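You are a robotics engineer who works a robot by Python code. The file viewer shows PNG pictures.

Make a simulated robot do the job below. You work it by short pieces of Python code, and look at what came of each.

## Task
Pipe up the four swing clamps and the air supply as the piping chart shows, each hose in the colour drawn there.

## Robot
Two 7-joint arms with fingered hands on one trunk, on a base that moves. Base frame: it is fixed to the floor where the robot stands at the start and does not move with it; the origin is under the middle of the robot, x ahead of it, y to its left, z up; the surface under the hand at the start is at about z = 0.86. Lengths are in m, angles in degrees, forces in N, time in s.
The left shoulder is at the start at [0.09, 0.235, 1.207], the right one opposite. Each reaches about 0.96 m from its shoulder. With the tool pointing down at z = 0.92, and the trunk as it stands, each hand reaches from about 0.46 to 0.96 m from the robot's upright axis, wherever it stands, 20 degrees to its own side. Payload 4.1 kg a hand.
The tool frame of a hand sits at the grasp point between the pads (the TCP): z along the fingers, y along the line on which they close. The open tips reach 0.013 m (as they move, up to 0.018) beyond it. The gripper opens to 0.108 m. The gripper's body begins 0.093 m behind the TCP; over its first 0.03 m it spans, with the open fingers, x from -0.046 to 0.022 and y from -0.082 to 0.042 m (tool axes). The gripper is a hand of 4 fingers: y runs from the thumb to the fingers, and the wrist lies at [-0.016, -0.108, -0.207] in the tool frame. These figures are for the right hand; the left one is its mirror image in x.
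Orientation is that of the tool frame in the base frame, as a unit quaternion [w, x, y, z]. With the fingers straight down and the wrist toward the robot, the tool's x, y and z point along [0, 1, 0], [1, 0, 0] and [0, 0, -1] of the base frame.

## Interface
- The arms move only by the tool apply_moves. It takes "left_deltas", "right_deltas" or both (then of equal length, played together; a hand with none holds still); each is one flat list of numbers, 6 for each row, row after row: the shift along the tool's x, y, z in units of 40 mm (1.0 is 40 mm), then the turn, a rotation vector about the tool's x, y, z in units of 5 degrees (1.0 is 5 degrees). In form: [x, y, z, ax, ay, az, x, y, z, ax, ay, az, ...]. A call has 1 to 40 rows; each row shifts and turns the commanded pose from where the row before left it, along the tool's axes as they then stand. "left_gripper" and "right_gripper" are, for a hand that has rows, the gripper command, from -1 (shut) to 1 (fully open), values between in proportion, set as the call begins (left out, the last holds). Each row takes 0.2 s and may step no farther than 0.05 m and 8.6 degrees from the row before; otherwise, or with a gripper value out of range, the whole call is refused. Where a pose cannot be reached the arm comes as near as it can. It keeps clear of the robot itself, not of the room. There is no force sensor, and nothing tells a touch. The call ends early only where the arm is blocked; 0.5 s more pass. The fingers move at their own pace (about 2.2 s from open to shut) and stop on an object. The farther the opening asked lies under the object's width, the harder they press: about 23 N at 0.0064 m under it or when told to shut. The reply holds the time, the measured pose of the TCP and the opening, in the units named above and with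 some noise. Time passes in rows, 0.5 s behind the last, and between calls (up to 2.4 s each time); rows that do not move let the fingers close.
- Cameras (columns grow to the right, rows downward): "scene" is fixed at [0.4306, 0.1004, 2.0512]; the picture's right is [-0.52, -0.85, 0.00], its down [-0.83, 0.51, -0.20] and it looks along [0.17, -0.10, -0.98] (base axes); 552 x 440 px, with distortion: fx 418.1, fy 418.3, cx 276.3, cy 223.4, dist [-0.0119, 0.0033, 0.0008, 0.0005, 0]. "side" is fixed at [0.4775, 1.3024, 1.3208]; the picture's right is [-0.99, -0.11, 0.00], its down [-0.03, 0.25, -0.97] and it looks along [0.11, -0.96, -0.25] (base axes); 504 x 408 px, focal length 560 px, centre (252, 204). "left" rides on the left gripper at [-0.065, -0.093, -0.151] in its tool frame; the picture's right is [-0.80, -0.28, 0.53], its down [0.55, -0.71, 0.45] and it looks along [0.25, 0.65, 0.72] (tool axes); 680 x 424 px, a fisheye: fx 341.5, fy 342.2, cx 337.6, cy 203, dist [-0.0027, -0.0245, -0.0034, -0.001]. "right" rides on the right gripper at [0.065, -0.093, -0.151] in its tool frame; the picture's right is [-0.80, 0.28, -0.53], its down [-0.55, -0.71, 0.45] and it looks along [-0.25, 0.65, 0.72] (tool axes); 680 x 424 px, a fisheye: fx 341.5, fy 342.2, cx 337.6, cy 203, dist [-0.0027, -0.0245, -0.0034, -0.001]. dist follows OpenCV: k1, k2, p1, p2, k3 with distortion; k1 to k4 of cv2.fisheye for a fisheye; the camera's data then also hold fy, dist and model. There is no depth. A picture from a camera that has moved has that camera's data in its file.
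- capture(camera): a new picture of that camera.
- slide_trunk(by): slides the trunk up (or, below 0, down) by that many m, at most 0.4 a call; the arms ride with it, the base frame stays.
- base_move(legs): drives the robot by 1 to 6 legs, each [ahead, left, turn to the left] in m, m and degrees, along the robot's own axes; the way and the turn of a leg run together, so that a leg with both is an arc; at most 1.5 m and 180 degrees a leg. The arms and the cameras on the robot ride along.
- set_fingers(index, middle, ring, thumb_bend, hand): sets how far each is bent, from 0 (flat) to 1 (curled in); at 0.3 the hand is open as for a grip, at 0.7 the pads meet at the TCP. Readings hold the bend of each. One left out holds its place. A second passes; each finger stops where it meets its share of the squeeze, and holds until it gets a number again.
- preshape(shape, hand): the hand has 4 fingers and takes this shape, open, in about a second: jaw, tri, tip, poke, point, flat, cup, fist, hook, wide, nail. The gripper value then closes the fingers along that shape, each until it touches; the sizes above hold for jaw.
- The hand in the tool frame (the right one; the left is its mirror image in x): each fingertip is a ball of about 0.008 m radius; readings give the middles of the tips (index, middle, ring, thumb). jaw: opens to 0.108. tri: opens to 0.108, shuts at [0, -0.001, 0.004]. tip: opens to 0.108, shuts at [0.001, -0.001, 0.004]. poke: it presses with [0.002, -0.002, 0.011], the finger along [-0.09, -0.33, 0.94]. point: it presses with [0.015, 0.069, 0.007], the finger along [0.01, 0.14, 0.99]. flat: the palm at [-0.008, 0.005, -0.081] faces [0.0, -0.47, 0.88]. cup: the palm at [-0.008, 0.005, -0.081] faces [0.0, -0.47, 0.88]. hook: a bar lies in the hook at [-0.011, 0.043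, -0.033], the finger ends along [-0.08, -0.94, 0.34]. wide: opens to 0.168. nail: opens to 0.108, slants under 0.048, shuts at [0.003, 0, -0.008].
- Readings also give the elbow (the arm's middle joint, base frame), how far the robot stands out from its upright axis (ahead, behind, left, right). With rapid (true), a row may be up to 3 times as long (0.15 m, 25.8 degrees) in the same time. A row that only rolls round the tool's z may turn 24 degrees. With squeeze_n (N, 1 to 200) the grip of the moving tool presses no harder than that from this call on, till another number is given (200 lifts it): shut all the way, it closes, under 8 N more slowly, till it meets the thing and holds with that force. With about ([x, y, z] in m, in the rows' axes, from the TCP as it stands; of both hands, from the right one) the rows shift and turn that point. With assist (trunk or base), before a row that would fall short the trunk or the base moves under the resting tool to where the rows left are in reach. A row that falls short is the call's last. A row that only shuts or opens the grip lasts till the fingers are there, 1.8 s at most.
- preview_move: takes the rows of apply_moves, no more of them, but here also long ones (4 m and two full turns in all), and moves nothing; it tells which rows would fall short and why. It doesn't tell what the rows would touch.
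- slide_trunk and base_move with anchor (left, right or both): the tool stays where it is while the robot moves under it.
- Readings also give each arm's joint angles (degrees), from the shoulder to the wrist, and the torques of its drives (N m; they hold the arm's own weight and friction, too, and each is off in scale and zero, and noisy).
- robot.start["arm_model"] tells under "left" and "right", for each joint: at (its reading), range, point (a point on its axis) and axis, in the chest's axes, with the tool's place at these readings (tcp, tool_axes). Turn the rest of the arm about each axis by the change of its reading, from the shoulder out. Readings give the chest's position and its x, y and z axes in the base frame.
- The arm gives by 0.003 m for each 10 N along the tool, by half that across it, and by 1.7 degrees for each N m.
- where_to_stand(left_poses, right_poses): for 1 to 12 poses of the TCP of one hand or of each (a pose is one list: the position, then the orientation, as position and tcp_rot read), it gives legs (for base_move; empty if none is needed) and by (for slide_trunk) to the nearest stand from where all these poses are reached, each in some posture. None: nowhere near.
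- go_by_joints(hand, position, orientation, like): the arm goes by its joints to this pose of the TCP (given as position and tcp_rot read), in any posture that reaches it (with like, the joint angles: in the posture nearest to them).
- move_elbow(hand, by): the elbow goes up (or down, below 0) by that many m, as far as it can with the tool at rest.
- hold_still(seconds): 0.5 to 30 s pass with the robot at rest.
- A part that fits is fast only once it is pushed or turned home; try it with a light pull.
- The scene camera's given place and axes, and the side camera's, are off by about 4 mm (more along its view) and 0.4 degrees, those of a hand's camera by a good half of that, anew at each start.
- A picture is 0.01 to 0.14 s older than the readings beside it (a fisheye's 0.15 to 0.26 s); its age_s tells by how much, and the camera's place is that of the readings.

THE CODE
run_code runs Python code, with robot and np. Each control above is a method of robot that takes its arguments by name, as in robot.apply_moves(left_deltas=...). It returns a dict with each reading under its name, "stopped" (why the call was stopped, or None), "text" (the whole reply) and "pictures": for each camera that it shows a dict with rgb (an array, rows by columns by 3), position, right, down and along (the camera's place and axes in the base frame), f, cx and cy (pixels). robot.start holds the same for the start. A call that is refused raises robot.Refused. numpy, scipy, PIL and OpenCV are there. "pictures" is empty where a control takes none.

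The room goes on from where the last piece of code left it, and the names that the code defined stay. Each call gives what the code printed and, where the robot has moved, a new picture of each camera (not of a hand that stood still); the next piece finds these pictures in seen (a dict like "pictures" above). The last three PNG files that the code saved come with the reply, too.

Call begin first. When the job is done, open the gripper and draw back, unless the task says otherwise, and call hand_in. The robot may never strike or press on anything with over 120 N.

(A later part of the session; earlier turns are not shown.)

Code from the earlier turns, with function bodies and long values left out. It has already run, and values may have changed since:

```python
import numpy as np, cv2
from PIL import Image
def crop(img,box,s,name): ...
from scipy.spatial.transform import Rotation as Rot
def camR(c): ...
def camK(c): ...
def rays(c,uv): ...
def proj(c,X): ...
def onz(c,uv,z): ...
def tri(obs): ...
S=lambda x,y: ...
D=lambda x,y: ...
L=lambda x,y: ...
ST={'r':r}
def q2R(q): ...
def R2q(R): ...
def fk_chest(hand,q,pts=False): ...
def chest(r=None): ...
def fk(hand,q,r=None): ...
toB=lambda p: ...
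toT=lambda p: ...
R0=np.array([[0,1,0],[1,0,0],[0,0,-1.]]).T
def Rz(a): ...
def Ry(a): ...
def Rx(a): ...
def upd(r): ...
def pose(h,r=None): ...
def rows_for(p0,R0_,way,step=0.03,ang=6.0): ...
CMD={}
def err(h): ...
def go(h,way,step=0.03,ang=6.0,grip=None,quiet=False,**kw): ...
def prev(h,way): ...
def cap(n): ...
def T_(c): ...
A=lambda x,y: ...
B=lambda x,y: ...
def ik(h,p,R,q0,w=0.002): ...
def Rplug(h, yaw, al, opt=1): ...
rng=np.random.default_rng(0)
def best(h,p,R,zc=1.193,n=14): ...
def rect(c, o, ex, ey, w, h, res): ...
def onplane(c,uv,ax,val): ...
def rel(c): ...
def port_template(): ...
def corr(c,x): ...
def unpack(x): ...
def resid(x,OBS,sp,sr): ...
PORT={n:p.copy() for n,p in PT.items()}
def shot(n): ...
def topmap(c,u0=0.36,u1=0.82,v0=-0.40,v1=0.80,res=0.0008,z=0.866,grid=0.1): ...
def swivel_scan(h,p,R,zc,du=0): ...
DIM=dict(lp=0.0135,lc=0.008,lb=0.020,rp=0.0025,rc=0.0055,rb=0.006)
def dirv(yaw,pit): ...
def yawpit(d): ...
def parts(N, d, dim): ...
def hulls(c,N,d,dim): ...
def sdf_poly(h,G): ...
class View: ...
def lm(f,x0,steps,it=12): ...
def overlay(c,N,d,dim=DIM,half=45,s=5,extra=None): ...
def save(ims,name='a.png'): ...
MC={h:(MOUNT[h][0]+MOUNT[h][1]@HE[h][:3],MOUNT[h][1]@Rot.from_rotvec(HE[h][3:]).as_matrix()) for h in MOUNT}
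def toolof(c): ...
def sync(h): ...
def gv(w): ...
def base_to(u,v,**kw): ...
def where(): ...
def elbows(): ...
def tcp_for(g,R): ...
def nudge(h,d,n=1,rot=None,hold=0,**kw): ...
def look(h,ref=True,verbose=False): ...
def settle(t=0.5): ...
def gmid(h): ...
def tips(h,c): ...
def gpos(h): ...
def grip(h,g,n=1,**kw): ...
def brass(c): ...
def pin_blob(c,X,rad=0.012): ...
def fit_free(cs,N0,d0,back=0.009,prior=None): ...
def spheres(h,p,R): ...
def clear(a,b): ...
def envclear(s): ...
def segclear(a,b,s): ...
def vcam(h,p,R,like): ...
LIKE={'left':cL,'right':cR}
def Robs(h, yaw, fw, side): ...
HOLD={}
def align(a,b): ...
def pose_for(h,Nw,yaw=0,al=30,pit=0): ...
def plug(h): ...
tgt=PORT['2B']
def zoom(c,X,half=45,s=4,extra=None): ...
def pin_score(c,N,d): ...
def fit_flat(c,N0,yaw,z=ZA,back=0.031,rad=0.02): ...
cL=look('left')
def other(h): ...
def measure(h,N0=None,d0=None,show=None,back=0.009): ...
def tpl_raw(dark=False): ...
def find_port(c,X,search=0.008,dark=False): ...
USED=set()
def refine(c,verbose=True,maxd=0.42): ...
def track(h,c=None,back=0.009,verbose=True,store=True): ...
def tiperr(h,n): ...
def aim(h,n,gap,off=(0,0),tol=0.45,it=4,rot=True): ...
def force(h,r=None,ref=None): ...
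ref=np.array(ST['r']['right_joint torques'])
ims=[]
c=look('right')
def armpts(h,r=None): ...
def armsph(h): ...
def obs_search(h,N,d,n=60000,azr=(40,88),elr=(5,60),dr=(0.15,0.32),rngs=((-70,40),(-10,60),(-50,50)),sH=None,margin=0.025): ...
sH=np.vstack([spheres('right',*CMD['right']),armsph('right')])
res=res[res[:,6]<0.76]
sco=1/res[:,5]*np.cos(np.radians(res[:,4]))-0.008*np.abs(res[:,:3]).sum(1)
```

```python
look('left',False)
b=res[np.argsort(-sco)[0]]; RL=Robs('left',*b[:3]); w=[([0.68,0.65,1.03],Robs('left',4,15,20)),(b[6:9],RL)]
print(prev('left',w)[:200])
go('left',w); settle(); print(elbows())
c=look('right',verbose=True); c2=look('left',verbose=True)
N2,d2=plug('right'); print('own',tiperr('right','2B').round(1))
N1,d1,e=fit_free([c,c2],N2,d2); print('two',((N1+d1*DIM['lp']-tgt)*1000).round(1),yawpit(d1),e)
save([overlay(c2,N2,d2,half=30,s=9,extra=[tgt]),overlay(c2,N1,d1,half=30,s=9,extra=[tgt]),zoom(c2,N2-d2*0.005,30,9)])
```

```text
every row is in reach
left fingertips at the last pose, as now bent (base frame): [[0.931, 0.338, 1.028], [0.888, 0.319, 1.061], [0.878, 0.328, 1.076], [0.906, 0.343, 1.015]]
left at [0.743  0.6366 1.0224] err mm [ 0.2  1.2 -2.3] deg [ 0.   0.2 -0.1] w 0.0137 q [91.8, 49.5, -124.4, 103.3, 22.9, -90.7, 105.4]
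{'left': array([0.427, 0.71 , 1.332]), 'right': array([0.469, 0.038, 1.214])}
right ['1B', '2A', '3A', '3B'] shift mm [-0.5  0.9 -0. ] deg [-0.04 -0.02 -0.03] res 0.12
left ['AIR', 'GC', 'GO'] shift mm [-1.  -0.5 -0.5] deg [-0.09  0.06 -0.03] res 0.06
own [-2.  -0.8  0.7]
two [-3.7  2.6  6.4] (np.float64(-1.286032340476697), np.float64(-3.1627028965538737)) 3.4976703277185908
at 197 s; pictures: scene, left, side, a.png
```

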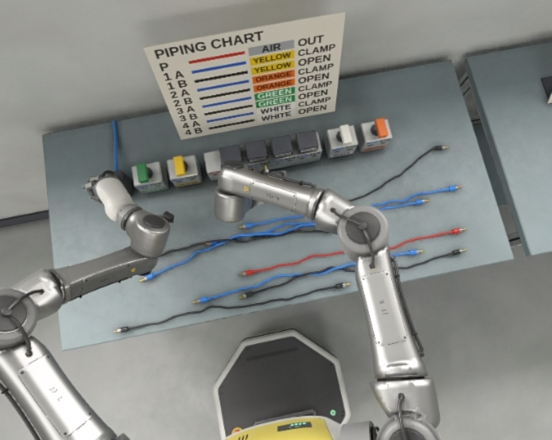

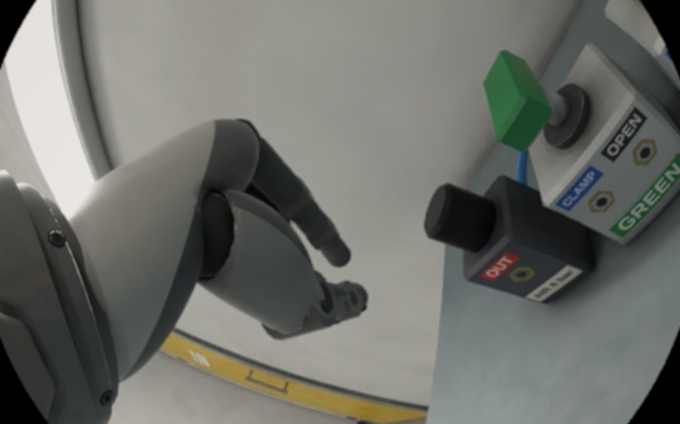

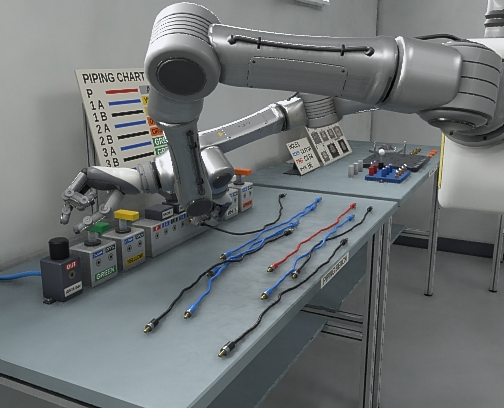

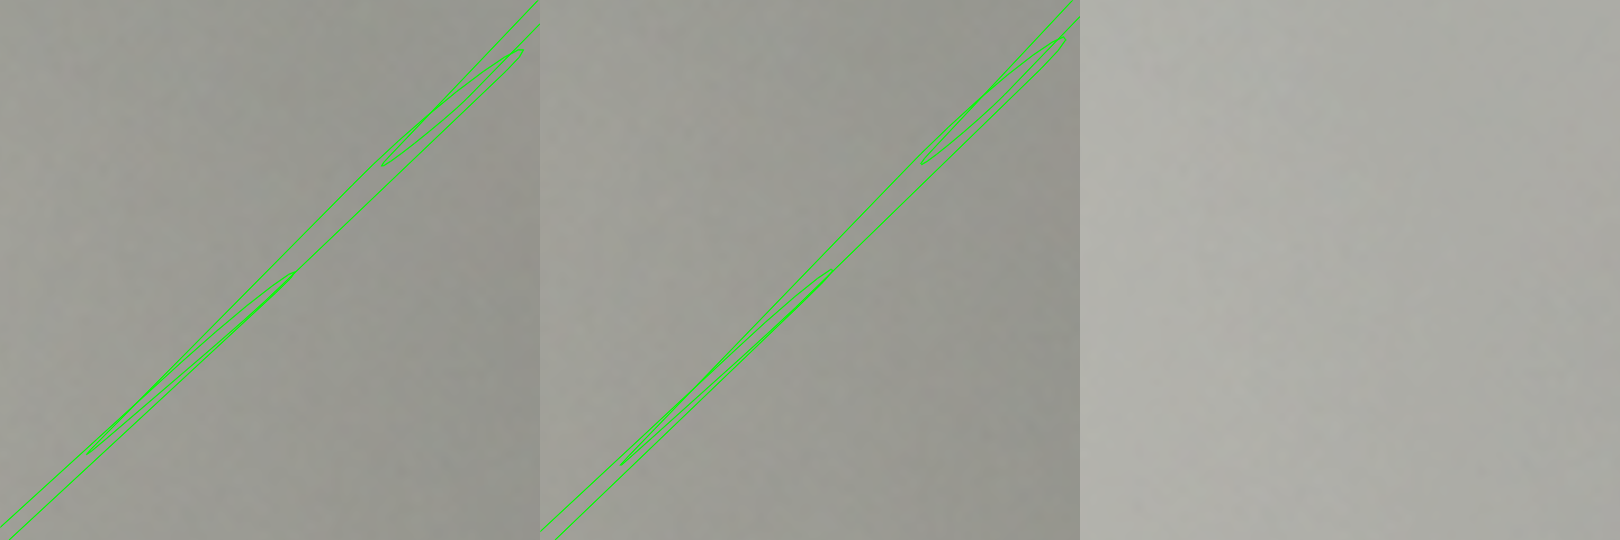

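```python
_proj=proj
def proj(c,X):
    if c.get('model')!='fisheye': return _proj(c,X)
    X=np.asarray(X,float).reshape(-1,3); Y=(X-c['position'])@camR(c)
    r=np.linalg.norm(Y[:,:2],axis=1); th0=np.arctan2(r,Y[:,2]); th=np.minimum(th0,1.25); k=c['dist']; t2=th*th
    td=th*(1+k[0]*t2+k[1]*t2**2+k[2]*t2**3+k[3]*t2**4)+(th0-th)
    return Y[:,:2]/np.maximum(r,1e-12)[:,None]*td[:,None]*[c['f'],c['fy']]+[c['cx'],c['cy']]
res=obs_search('right',*plug('right'),n=150000,azr=(48,85),elr=(8,45),dr=(0.2,0.42),rngs=((-80,0),(-20,40),(-60,20)),sH=sH,margin=0.02)
sco=1/res[:,5]*np.cos(np.radians(res[:,4]))-0.008*np.abs(res[:,:3]).sum(1)
print(len(res)); print(res[np.argsort(-sco)[:14]].round(2))
```

```text
932
[[ -1.77 -19.18 -43.07  67.26  28.8    0.37   0.67   0.43   0.91 541.74 133.31]
 [-64.03  39.45  -6.19  68.44  32.2    0.32   0.78   0.31   1.02 474.24 283.55]
 [-26.4  -11.56 -56.9   67.5   25.78   0.36   0.65   0.38   0.91 407.62 105.41]
 [ -4.5  -16.23 -32.96  67.37  25.52   0.41   0.66   0.51   0.91 573.95  77.53]
 [ -0.98 -14.62 -22.32  64.75  38.73   0.38   0.68   0.46   0.96 566.84 107.39]
 [-19.01 -18.04 -47.5   66.26  27.7    0.37   0.65   0.41   0.91 460.95  78.83]
 [-15.28   9.72  -4.27  65.13  41.25   0.38   0.77   0.48   1.03 611.8  129.2 ]
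 [-44.58  25.99 -28.44  67.15  37.24   0.32   0.76   0.31   0.99 426.68 275.6 ]
 [-21.33 -16.7  -49.19  66.94  28.57   0.36   0.65   0.4    0.91 445.09  88.65]
 [ -0.28  -8.4  -29.    64.97  38.25   0.39   0.7    0.45   0.98 558.44 162.29]
 [-59.45  39.   -11.1   67.05  34.73   0.32   0.78   0.3    1.03 468.89 302.56]
 [ -4.86 -15.06 -59.09  67.01  28.71   0.38   0.68   0.4    0.94 470.05 190.79]
 [-40.18  19.45 -35.25  65.85  40.86   0.31   0.75   0.29   0.99 397.07 277.81]
 [-10.35 -12.69 -11.48  65.49  42.45   0.38   0.71   0.47   0.99 555.84  71.1 ]]
at 197 s; pictures: none, as the robot has not moved
```

```python
look('left',False)
RL=Robs('left',-19,-18,-47.5); w=[([0.68,0.62,1.03],Robs('left',0,5,5)),([0.65,0.5,0.96],Robs('left',-12,-12,-35)),([0.655,0.42,0.91],RL)]
print(prev('left',w)[:200]); print(proj(vcam('left',*w[-1],cL),tgt),envclear(spheres('left',*w[-1])).min(),clear(spheres('left',*w[-1]),sH))
go('left',w); settle(); print(elbows())
c=look('right',verbose=True); c2=look('left',verbose=True)
N2,d2=plug('right'); print('own',tiperr('right','2B').round(1))
N1,d1,e=fit_free([c,c2],N2,d2); print('two',((N1+d1*DIM['lp']-tgt)*1000).round(1),yawpit(d1),e)
save([overlay(c2,N2,d2,half=26,s=10,extra=[tgt]),overlay(c2,N1,d1,half=26,s=10,extra=[tgt]),zoom(c2,N2-d2*0.005,26,10)])
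```

```text
every row is in reach
left fingertips at the last pose, as now bent (base frame): [[0.77, 0.156, 0.904], [0.793, 0.197, 0.937], [0.801, 0.216, 0.932], [0.749, 0.175, 0.913]]
[[462.1347  79.5515]] 0.02820273073365013 0.10483920764862002
left at [0.6569 0.4225 0.91  ] err mm [1.9 2.5 0. ] deg [-0.1  0.1  0.3] w 0.0137 q [71.8, 54.3, -89.1, 89.2, 124.8, -28.4, 26.4]
{'left': array([0.395, 0.762, 1.238]), 'right': array([0.468, 0.038, 1.214])}
right ['1B', '2A', '3A', '3B'] shift mm [-0.1  0.6 -0.5] deg [-0.04 -0.03 -0.02] res 0.13
left ['GC', 'YO', 'P', '1A', '1B', '2A'] shift mm [-0.1  2.1 -0. ] deg [ 0.02  0.02 -0.05] res 0.09
own [-1.9 -0.6  0.5]
two [-2.5  1.2  3.7] (np.float64(1.7889787226037153), np.float64(2.3534188128710274)) 5.075129979551734
at 202 s; pictures: scene, left, side, a.png
```

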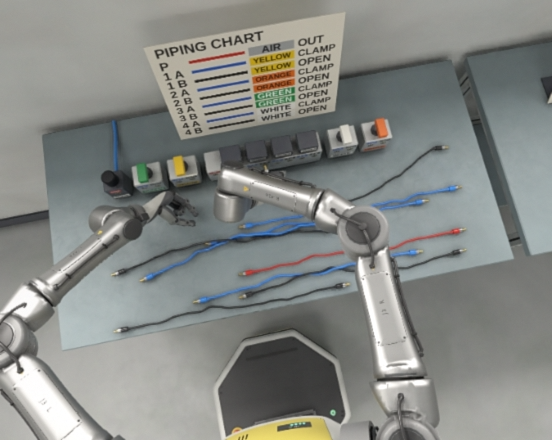

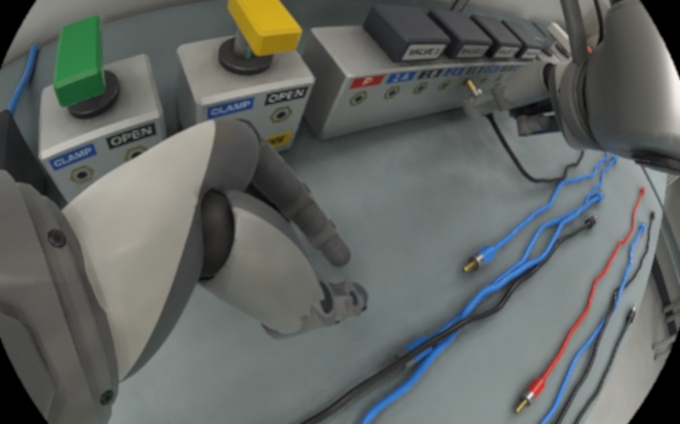

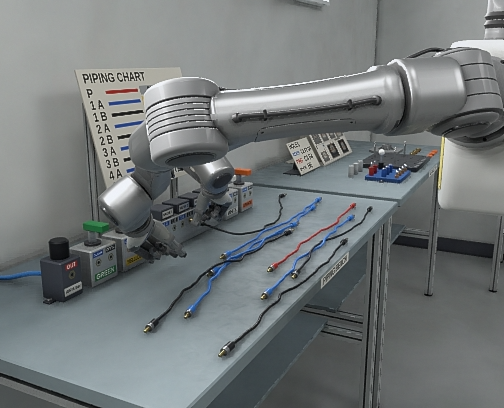

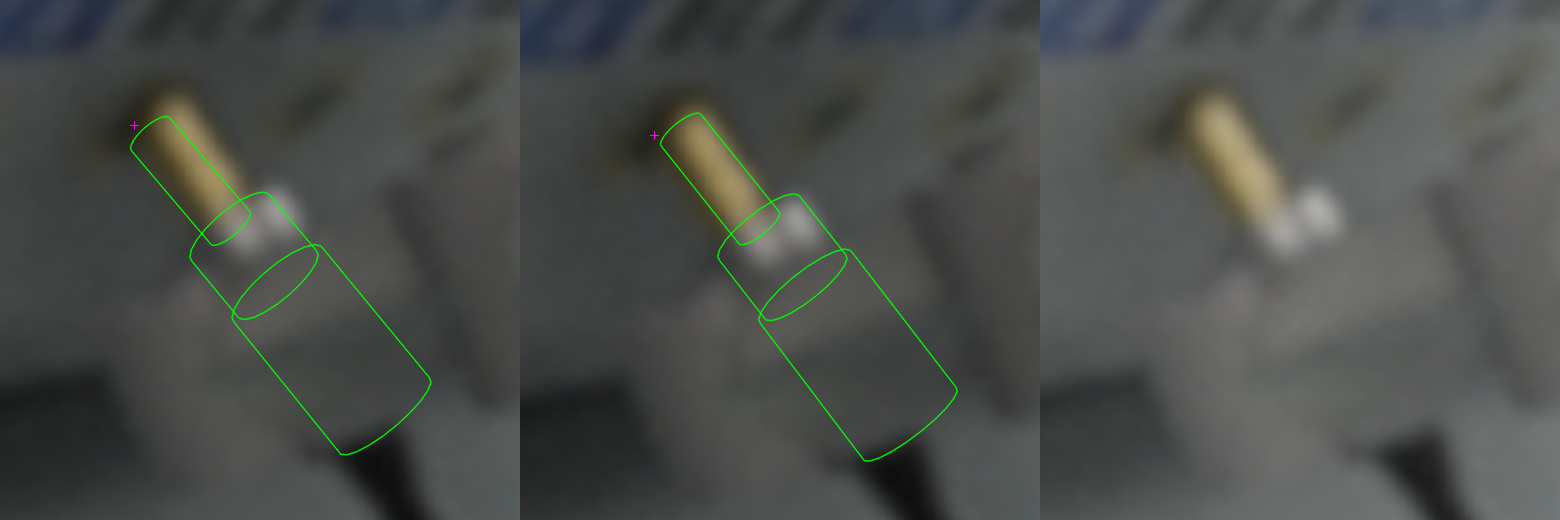

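```python
DIM['lp']=0.014; DIM['rc']=0.0059
def meas2(h,verbose=True,back=0.007):
    c=look(h); c2=look(other(h)); N0,d0=plug(h)
    pr=lambda N,d:(d-d0)/np.radians(2.0)*6
    N1,d1,e=fit_free([c,c2],N0,d0,back,prior=pr); p,R=CMD[h]; n0=HOLD[h][0]; HOLD[h]=(R.T@(N1-p),R.T@d1)
    q=(round(pin_score(c,N1,d1),2),round(pin_score(c2,N1,d1),2))
    if verbose: print('  meas dN',((N1-N0)*1000).round(1),'ang',np.round(yawpit(d1),1),'e',round(e,1),'iou',q,'ports',len(c.get('ports',[])),len(c2.get('ports',[])))
    return c,c2,q
def aim2(h,n,gap,tol=0.5,it=4,rot=False,gain=0.8):
    for i in range(it+1):
        c,c2,q=meas2(h); e=tiperr(h,n)-[-gap*1000,0,0]; N,d=plug(h); print('  tip',tiperr(h,n).round(1))
        if (np.abs(e[1:]).max()<tol and abs(e[0])<1.2 and not(rot and i==0)) or i==it: break
        if rot and i==0:
            R=align(d,np.array([1.,0,0]))@CMD[h][1]; p=PORT[n]+[-gap-DIM['lp'],0,0]-R@HOLD[h][0]
        else: R=CMD[h][1]; p=CMD[h][0]-e/1000*(gain if np.abs(e[1:]).max()<1.5 else 1)
        go(h,[(p,R)],step=0.006,ang=3,quiet=True); settle()
    return c,c2
def show2(h,n,c,c2,name='a.png'):
    save([overlay(c,*plug(h),half=40,s=6,extra=[PORT[n]]),overlay(c2,*plug(h),half=24,s=10,extra=[PORT[n]]),zoom(c2,plug(h)[0]-plug(h)[1]*0.005,24,10)],name)
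nudge('right',[-0.002,0,0]); settle()
c,c2=aim2('right','2B',0.002,rot=True); show2('right','2B',c,c2)
ref=np.array(ST['r']['right_joint torques'])
for k in range(3):
    nudge('right',[0.002,0,0],n=2); settle(); c=look('right'); c2=look('left'); print(k,tiperr('right','2B').round(1),force('right',ref=ref).round(1),ST['r']['right_grip_width'])
show2('right','2B',c,c2,'b.png')
```

```text
meas dN [-0.9  1.4  1.9] ang [-0.3  1. ] e 4.6 iou (0.68, 0.7) ports 4 6
  tip [-4.5  0.2  2.9]
  meas dN [-0.4  0.7  1.2] ang [-0.7 -2.2] e 4.6 iou (0.61, 0.6) ports 3 7
  tip [-2.3  1.5 -0. ]
  meas dN [ 0.  -0.8 -1.2] ang [-1.2 -4.8] e 5.0 iou (0.64, 0.53) ports 3 7
  tip [-1.7 -1.7 -2.2]
  meas dN [0.2 0.2 0.2] ang [ 0.1 -1.7] e 5.5 iou (0.7, 0.61) ports 2 6
  tip [-1.6  0.8  2. ]
  meas dN [-0.2  0.1  0.2] ang [-1.1 -4. ] e 5.1 iou (0.67, 0.55) ports 4 7
  tip [-1.9 -0.3 -1.4]
0 [-0.6  0.3 -0.8] [ 0.4  0.  -0.1] 0.0086
1 [ 1.1 -0.7  0.3] [ 1.3 -0.1 -0.2] 0.0086
2 [ 2.6  0.1 -0.3] [3.6 0.7 0.3] 0.0087
at 213 s; pictures: scene, right, side, a.png, b.png
```

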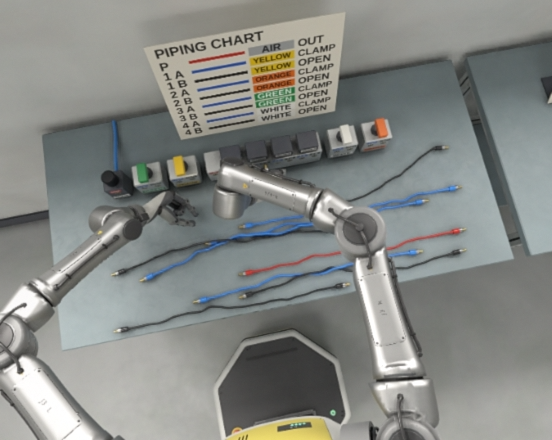

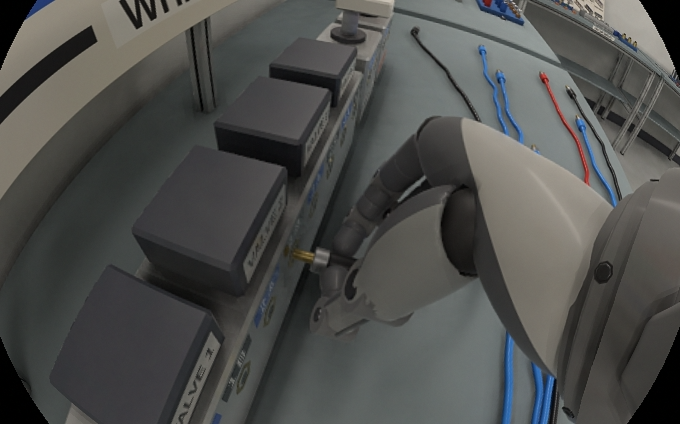

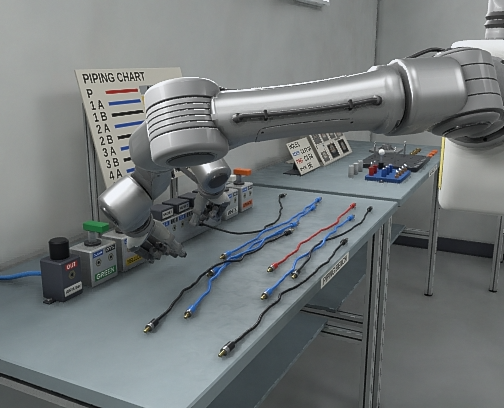

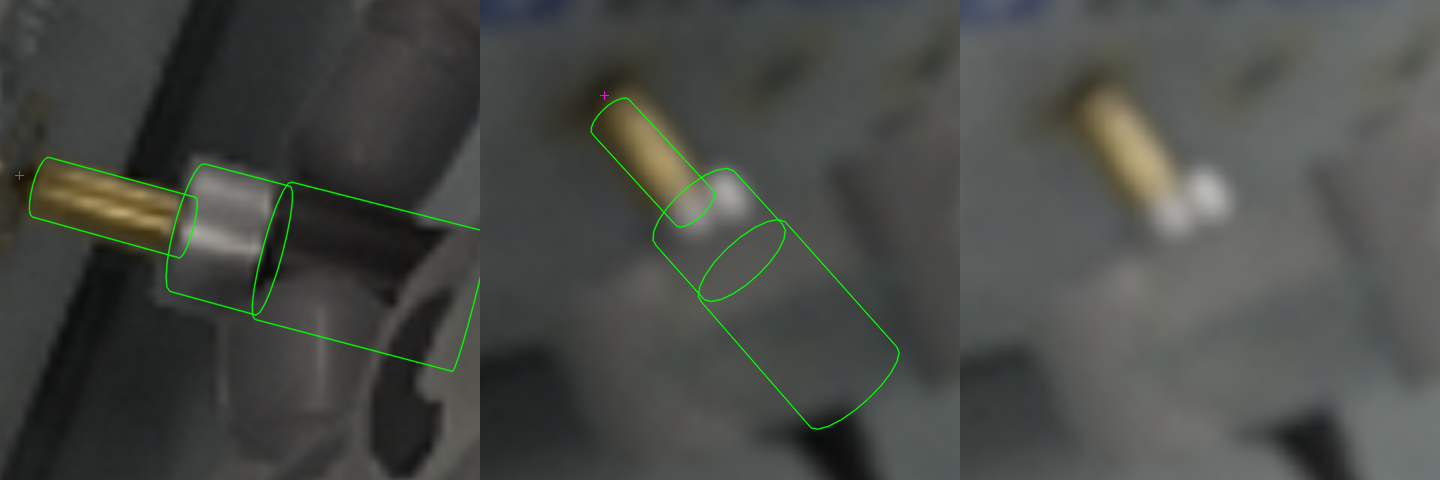

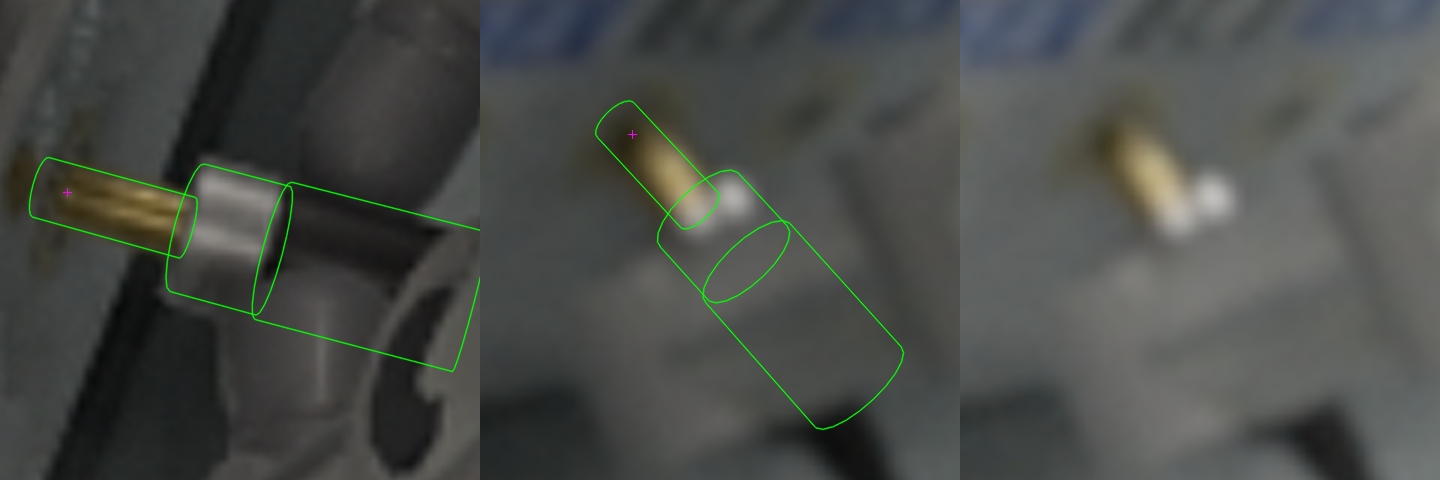

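```python
ims=[]
for k in range(9):
    nudge('right',[0.002,0,0],n=2); settle(); c=look('right'); F=force('right',ref=ref); print(k,tiperr('right','2B').round(1),F.round(1),ST['r']['right_grip_width'])
    ims.append(overlay(c,*plug('right'),half=38,s=4,extra=[tgt]))
    if F[0]>16: break
save(ims[-5:]); c2=look('left'); show2('right','2B',c,c2,'b.png')
```

```text
0 [ 3.1  0.1 -0.6] [4.8 0.4 0.2] 0.009
1 [ 3.5  0.3 -0.1] [7.7 0.5 0.1] 0.0096
2 [ 5.1 -0.1 -0.5] [12.1 -0.5 -0.4] 0.0101
3 [7.3 0.2 0.7] [12.1 -1.5 -2. ] 0.0103
4 [9.1 0.4 0.7] [12.8 -1.5 -2. ] 0.0108
5 [12.2  1.   1.2] [13.4 -1.3 -3.2] 0.0107
6 [12.3  1.6  1.5] [12.9 -1.1 -2.8] 0.0107
7 [16.   1.9  0.4] [13.1 -1.  -3.8] 0.0107
8 [17.9  1.2  0.8] [13.8 -1.7 -5.1] 0.0112
at 225 s; pictures: scene, right, side, a.png, b.png
```

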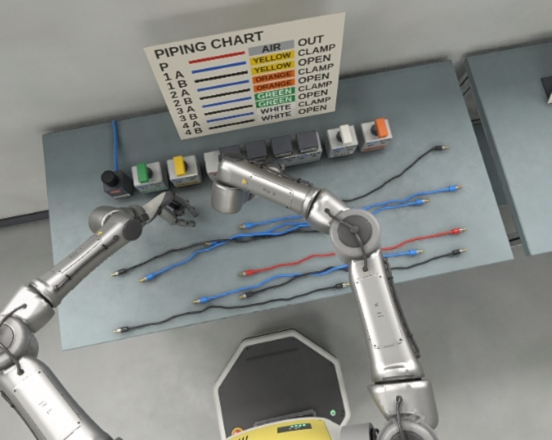

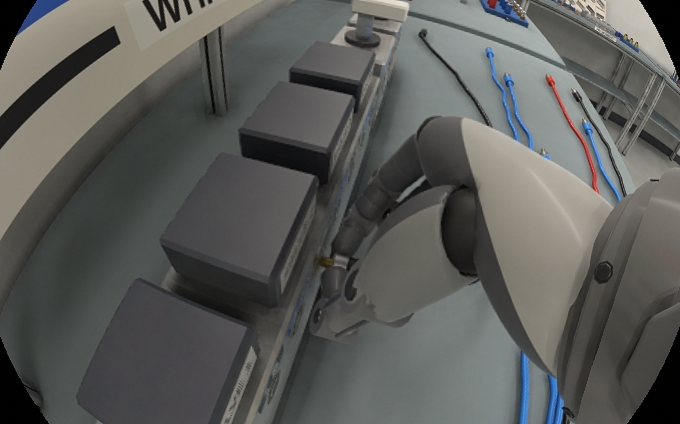

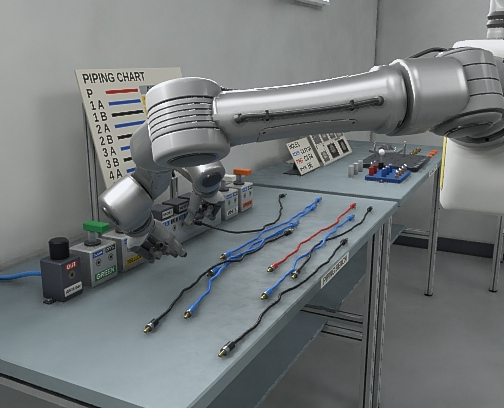

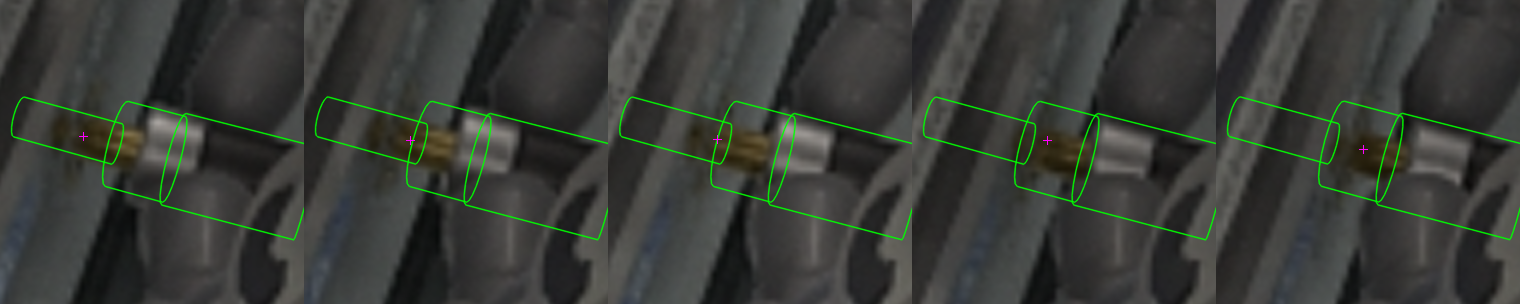

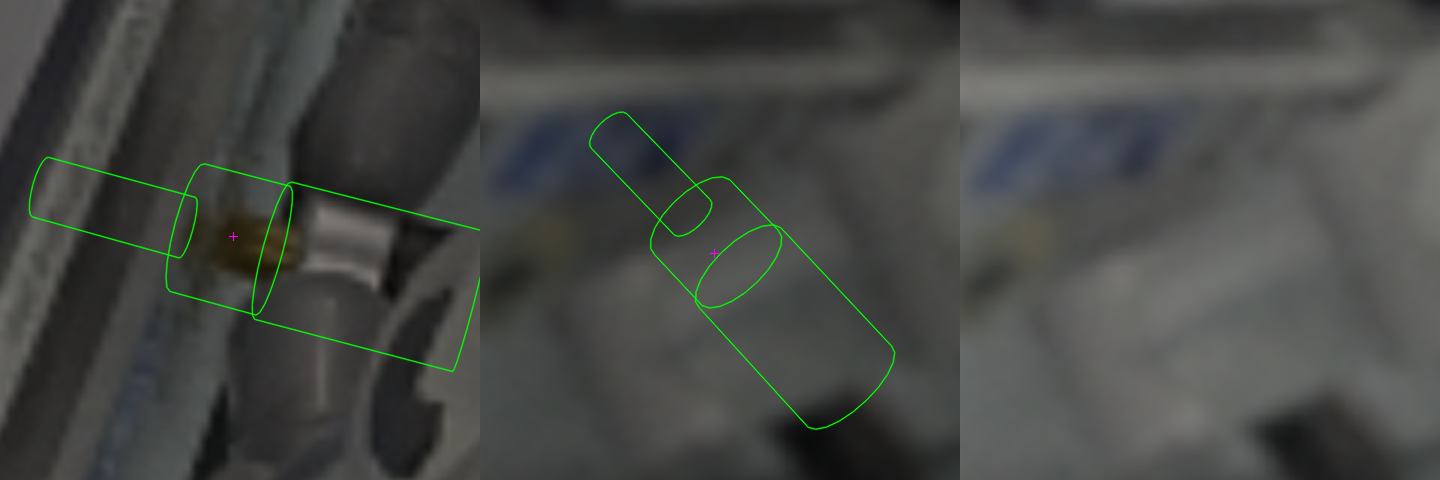

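```python
nudge('right',[-0.0035,0,0.0005],n=2); settle(); c=look('right'); print(tiperr('right','2B').round(1),force('right',ref=ref).round(1))
r=grip('right',gv(0.018),2); settle(); c=look('right'); print(tiperr('right','2B').round(1),force('right',ref=ref).round(1),r['right_grip_width'])
im0=zoom(c,tgt-[0.015,0,0],40,6)
nudge('right',[-0.013,0,0],n=3); settle(); c=look('right'); c2=look('left'); print(tiperr('right','2B').round(1),force('right',ref=ref).round(1))
save([im0,overlay(c,tgt-[0.007,0,0],np.array([1.,0,0]),half=40,s=6,extra=[tgt]),overlay(c2,tgt-[0.007,0,0],np.array([1.,0,0]),half=30,s=8,extra=[tgt])])
```

```text
[17.5  0.8  1.9] [ 6.1 -2.9 -5.3]
[20.1 -1.1 -1.5] [ 0.3 -0.9  0. ] 0.0187
[ 5.2 -0.4 -0.1] [ 0.2 -0.2 -0.3]
at 230 s; pictures: scene, right, side, a.png
```

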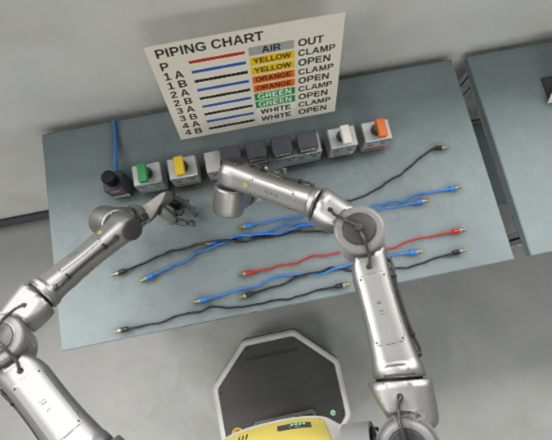

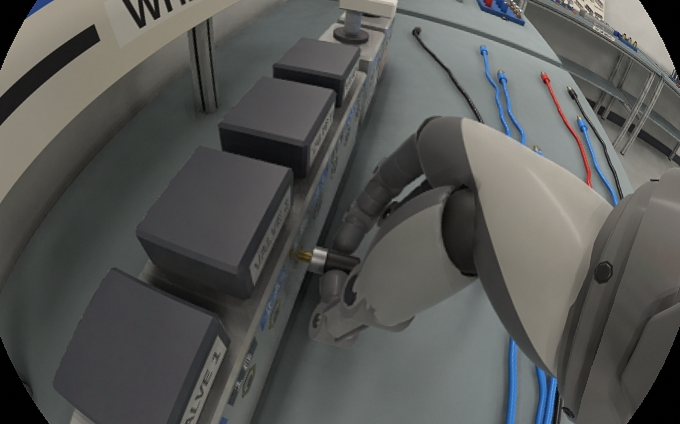

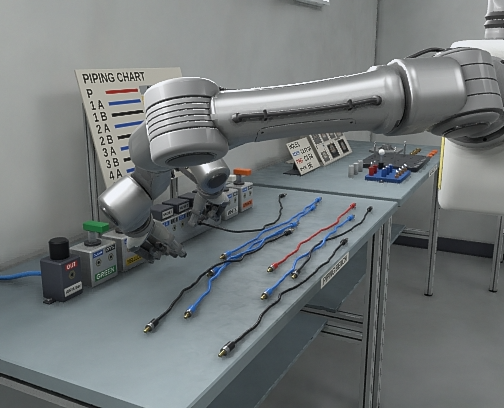

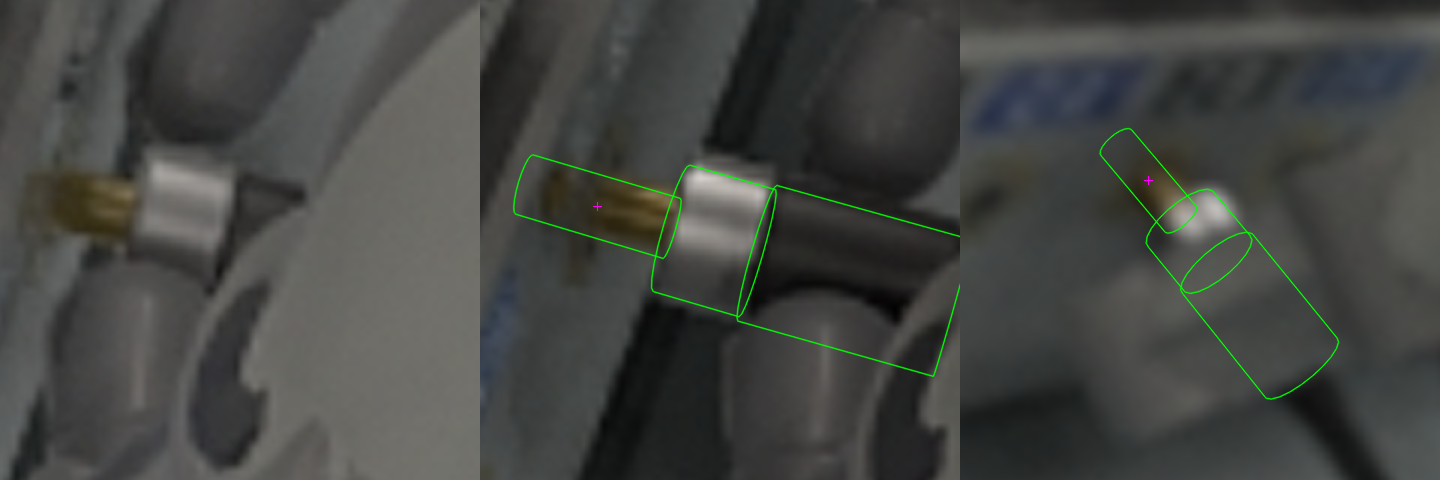

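```python
def gnow(h):
    f=np.array(ST['r'][h+'_fingertips']); return CMD[h][0]+CMD[h][1]@((f[0]+f[3])/2)
print((gpos('right')-tgt)*1000,(gnow('right')-tgt)*1000)
want=tgt+[-0.007-0.019,0,0.0]
nudge('right',want-gpos('right')); settle(); look('right'); print((gpos('right')-tgt)*1000)
ref=np.array(ST['r']['right_joint torques'])
r=grip('right',-1,3,squeeze_n=200); settle(); c=look('right'); print((gpos('right')-tgt)*1000,force('right',ref=ref).round(1),r['right_grip_width'],r['right_fingertips'][0::3])
ims=[zoom(c,tgt-[0.012,0,0],38,4)]
for k in range(8):
    nudge('right',[0.002,0,0],n=2); settle(); c=look('right'); F=force('right',ref=ref); print(k,((gpos('right')-tgt)*1000).round(1),F.round(1),ST['r']['right_grip_width'])
    ims.append(zoom(c,tgt-[0.012,0,0],38,4))
    if F[0]>26 or gpos('right')[0]-tgt[0]>-0.015: break
while len(ims)<10: ims.append(ims[0]*0)
Image.fromarray(np.vstack([np.hstack(ims[:5]),np.hstack(ims[5:])])).save('a.png')
```

```text
[-22.422   -2.7782   0.5185] [-22.449   -1.7752   1.1632]
[-26.7174  -1.1645  -0.5434]
[-26.7187  -0.7191  -0.909 ] [ 0.  -1.4  0.3] 0.011 [[0.0023, 0.0131, -0.0075], [0.0022, -0.0107, -0.0099]]
0 [-26.2  -0.4  -0.8] [ 5.5 -0.9 -0.2] 0.0107
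1 [-24.9  -0.6  -0.5] [10.  -1.4  0.1] 0.0115
2 [-23.7  -0.4  -0.9] [10.9 -1.3  0.3] 0.0118
3 [-22.7  -0.    0.8] [14.2 -1.2  0.1] 0.0116
4 [-18.   -1.4  -0.4] [10.5 -0.8  0.1] 0.0119
5 [-18.   -1.6  -0.1] [11.3 -2.3  0.2] 0.0115
6 [-18.1  -0.   -1.1] [16.7 -1.5 -1.3] 0.0119
7 [-17.6   0.5  -1. ] [22.1 -1.  -1.5] 0.0123
at 245 s; pictures: scene, right, side, a.png
```

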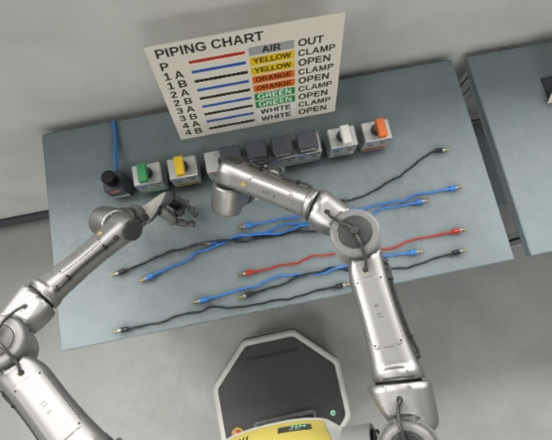

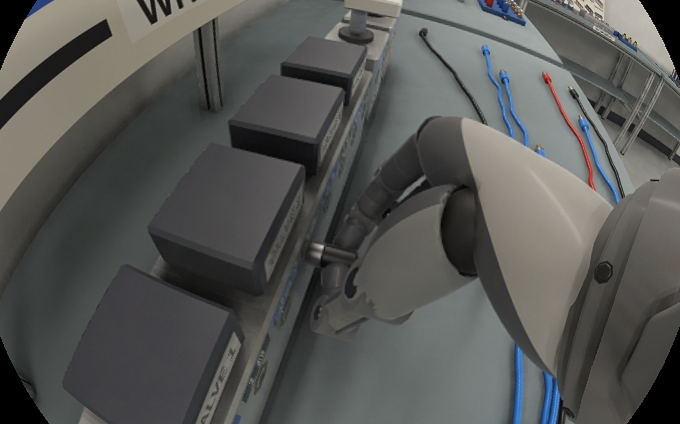

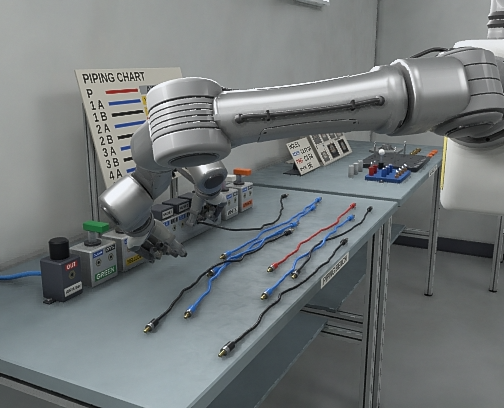

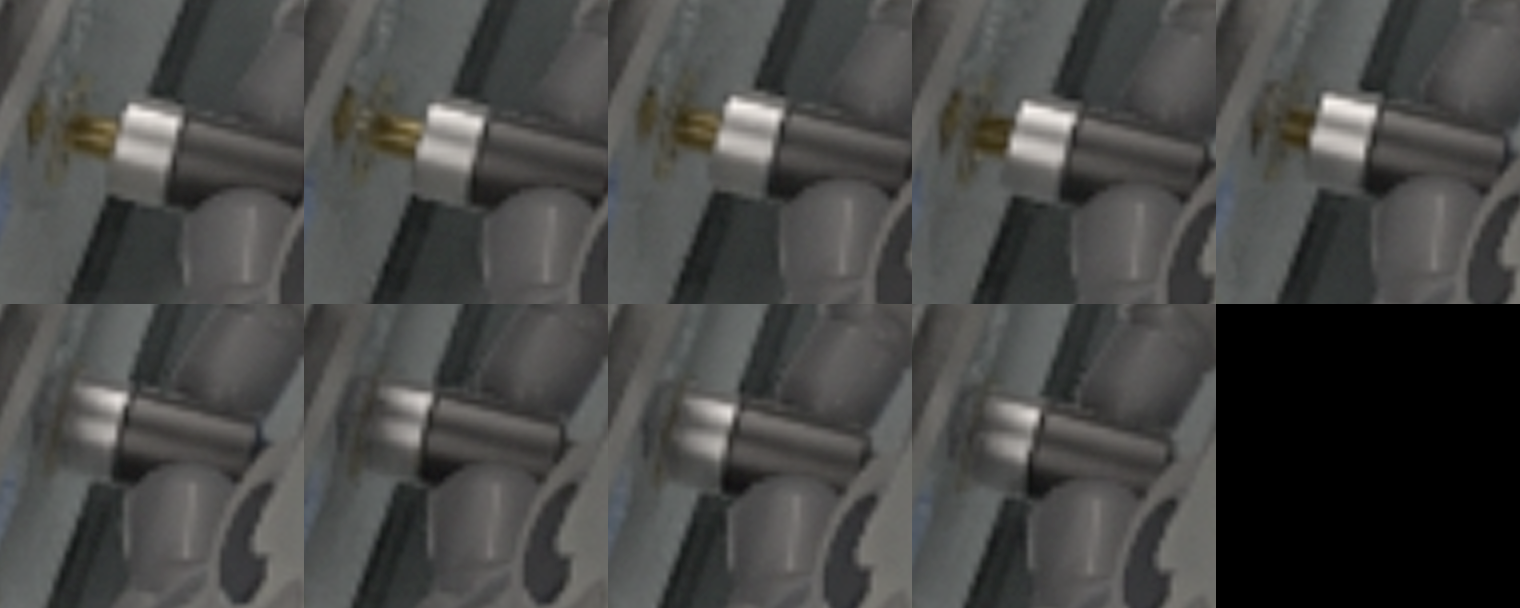

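```python
ims=[]
nudge('right',[-0.006,0,0],n=3); settle()
for k in range(5):
    c=look('right'); F=force('right',ref=ref); print(k,((gpos('right')-tgt)*1000).round(1),F.round(1),ST['r']['right_grip_width']); ims.append(zoom(c,tgt-[0.012,0,0],38,4))
    if F[0]<-4: break
    nudge('right',[-0.0015,0,0],n=2); settle()
nudge('right',[0.0015,0,0]); grip('right',gv(0.022),2); settle(); look('right')
p,R=CMD['right']; go('right',[(p+[-0.003,0,0.025],R),(p+[-0.03,0,0.06],R)],step=0.01); settle()
USED.add('2B')
c=look('right'); c2=look('left'); E=np.array([1.,0,0])
save(ims); save([overlay(c,tgt,E,half=40,s=6,extra=[tgt]),overlay(c2,tgt,E,half=30,s=8,extra=[tgt])],'b.png')
```

```text
0 [-18.9   0.3  -0.2] [ 8.7 -3.4 -1.9] 0.0124
1 [-19.    0.3  -0.2] [ 5.8 -2.7 -0.8] 0.0125
2 [-19.4   0.2  -0.1] [ 3.6 -2.7 -2. ] 0.0118
3 [-19.5  -0.3  -0.6] [ 0.6 -3.2 -1.4] 0.012
4 [-19.8  -0.2  -0.6] [-2.  -2.8 -1.5] 0.0117
right at [0.7187 0.1929 0.9601] err mm [-0.4 -0.8  0.2] deg [-0.1 -0.1  0.2] w 0.021 q [83.3, 27.3, -84.1, 72.3, -127.8, 101.7, -17.1]
at 259 s; pictures: scene, right, side, a.png, b.png
```

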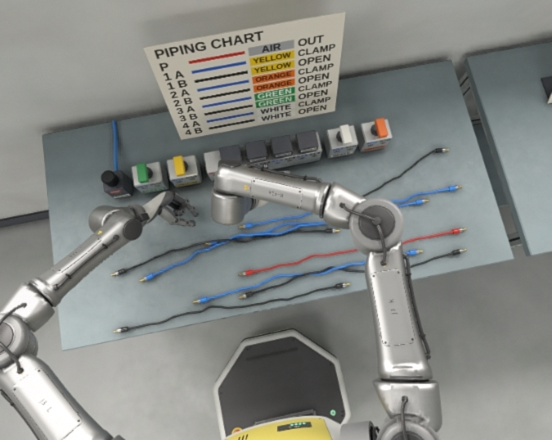

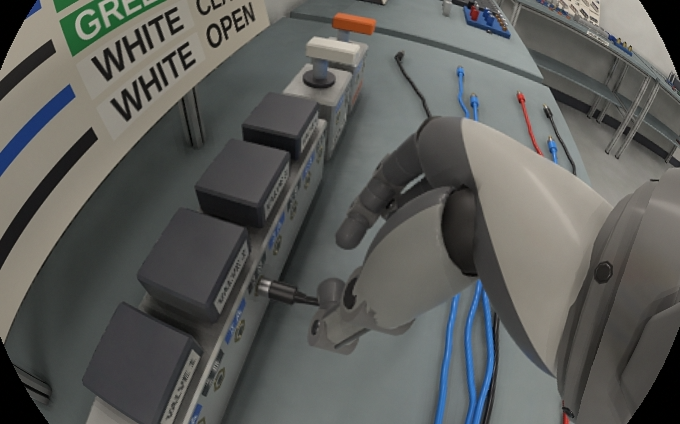

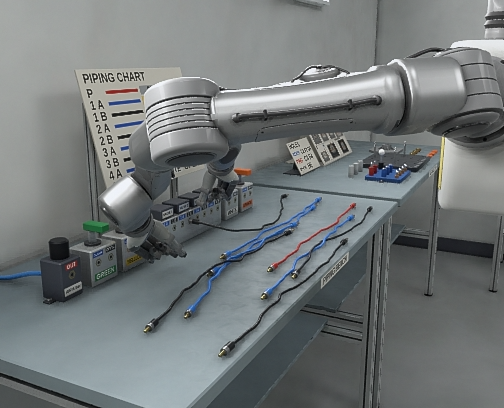

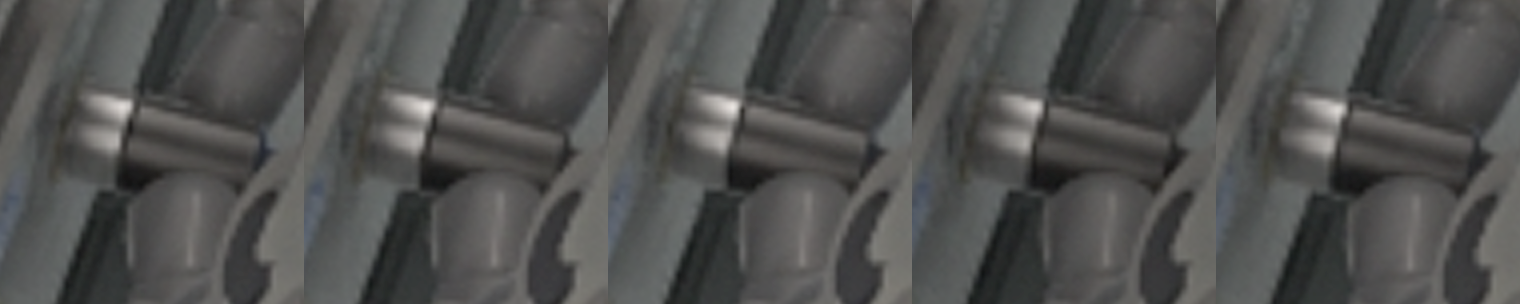

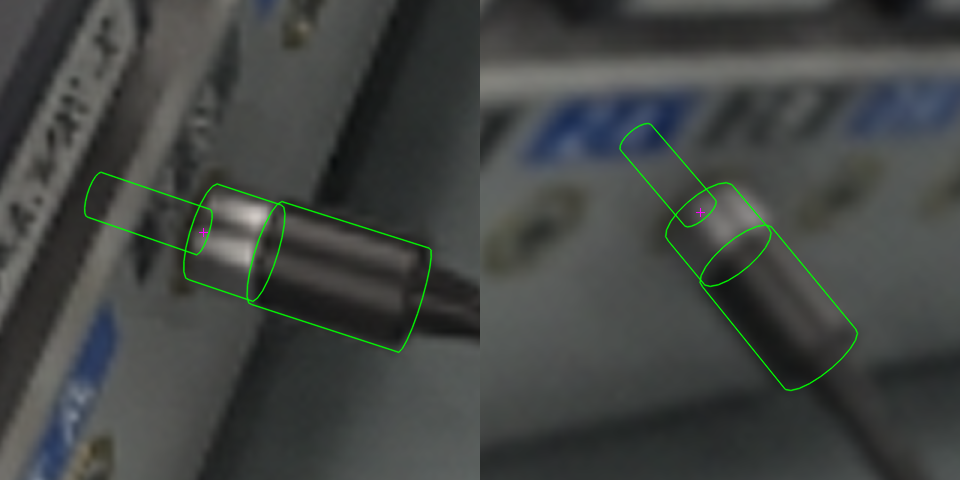

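```python
SG={'left':1,'right':-1}
def park(h,z=1.10):
    look(h,False); p,R=CMD[h]; b=where(); tp=np.array([b[0]+0.56,b[1]+SG[h]*0.30,z])
    mid=np.array([min(p[0],0.66),p[1],max(p[2],1.0)])
    Rm_=Rot.from_matrix([R,R0]).mean([0.7,0.3]).as_matrix()
    go(h,[(mid,Rm_),(tp,R0)],step=0.04,ang=7,quiet=True); print('parked',h,pose(h)[0].round(3),elbows()[h],ST['r'][h+'_joint angles'])
park('right'); park('left')
upd(robot.preshape(shape='nail',hand='left')); grip('left',gv(0.028),2)
base_to(0.0,-0.33)
Image.fromarray(topmap(shot('scene'),v0=-0.45,v1=0.75)).save('a.png')
```

```text
parked right [ 0.561 -0.005  1.099] [ 0.245 -0.27   1.398] [95.6, 88.9, -93.3, 118.6, -107.9, 54.8, -120.3]
parked left [0.56  0.598 1.101] [0.235 0.851 1.437] [111.8, 87.1, -124.1, 137.7, 48.6, -50.6, 89.0]
base [-0.002 -0.319  0.2  ]
at 274 s; pictures: scene, right, left, side, a.png
```

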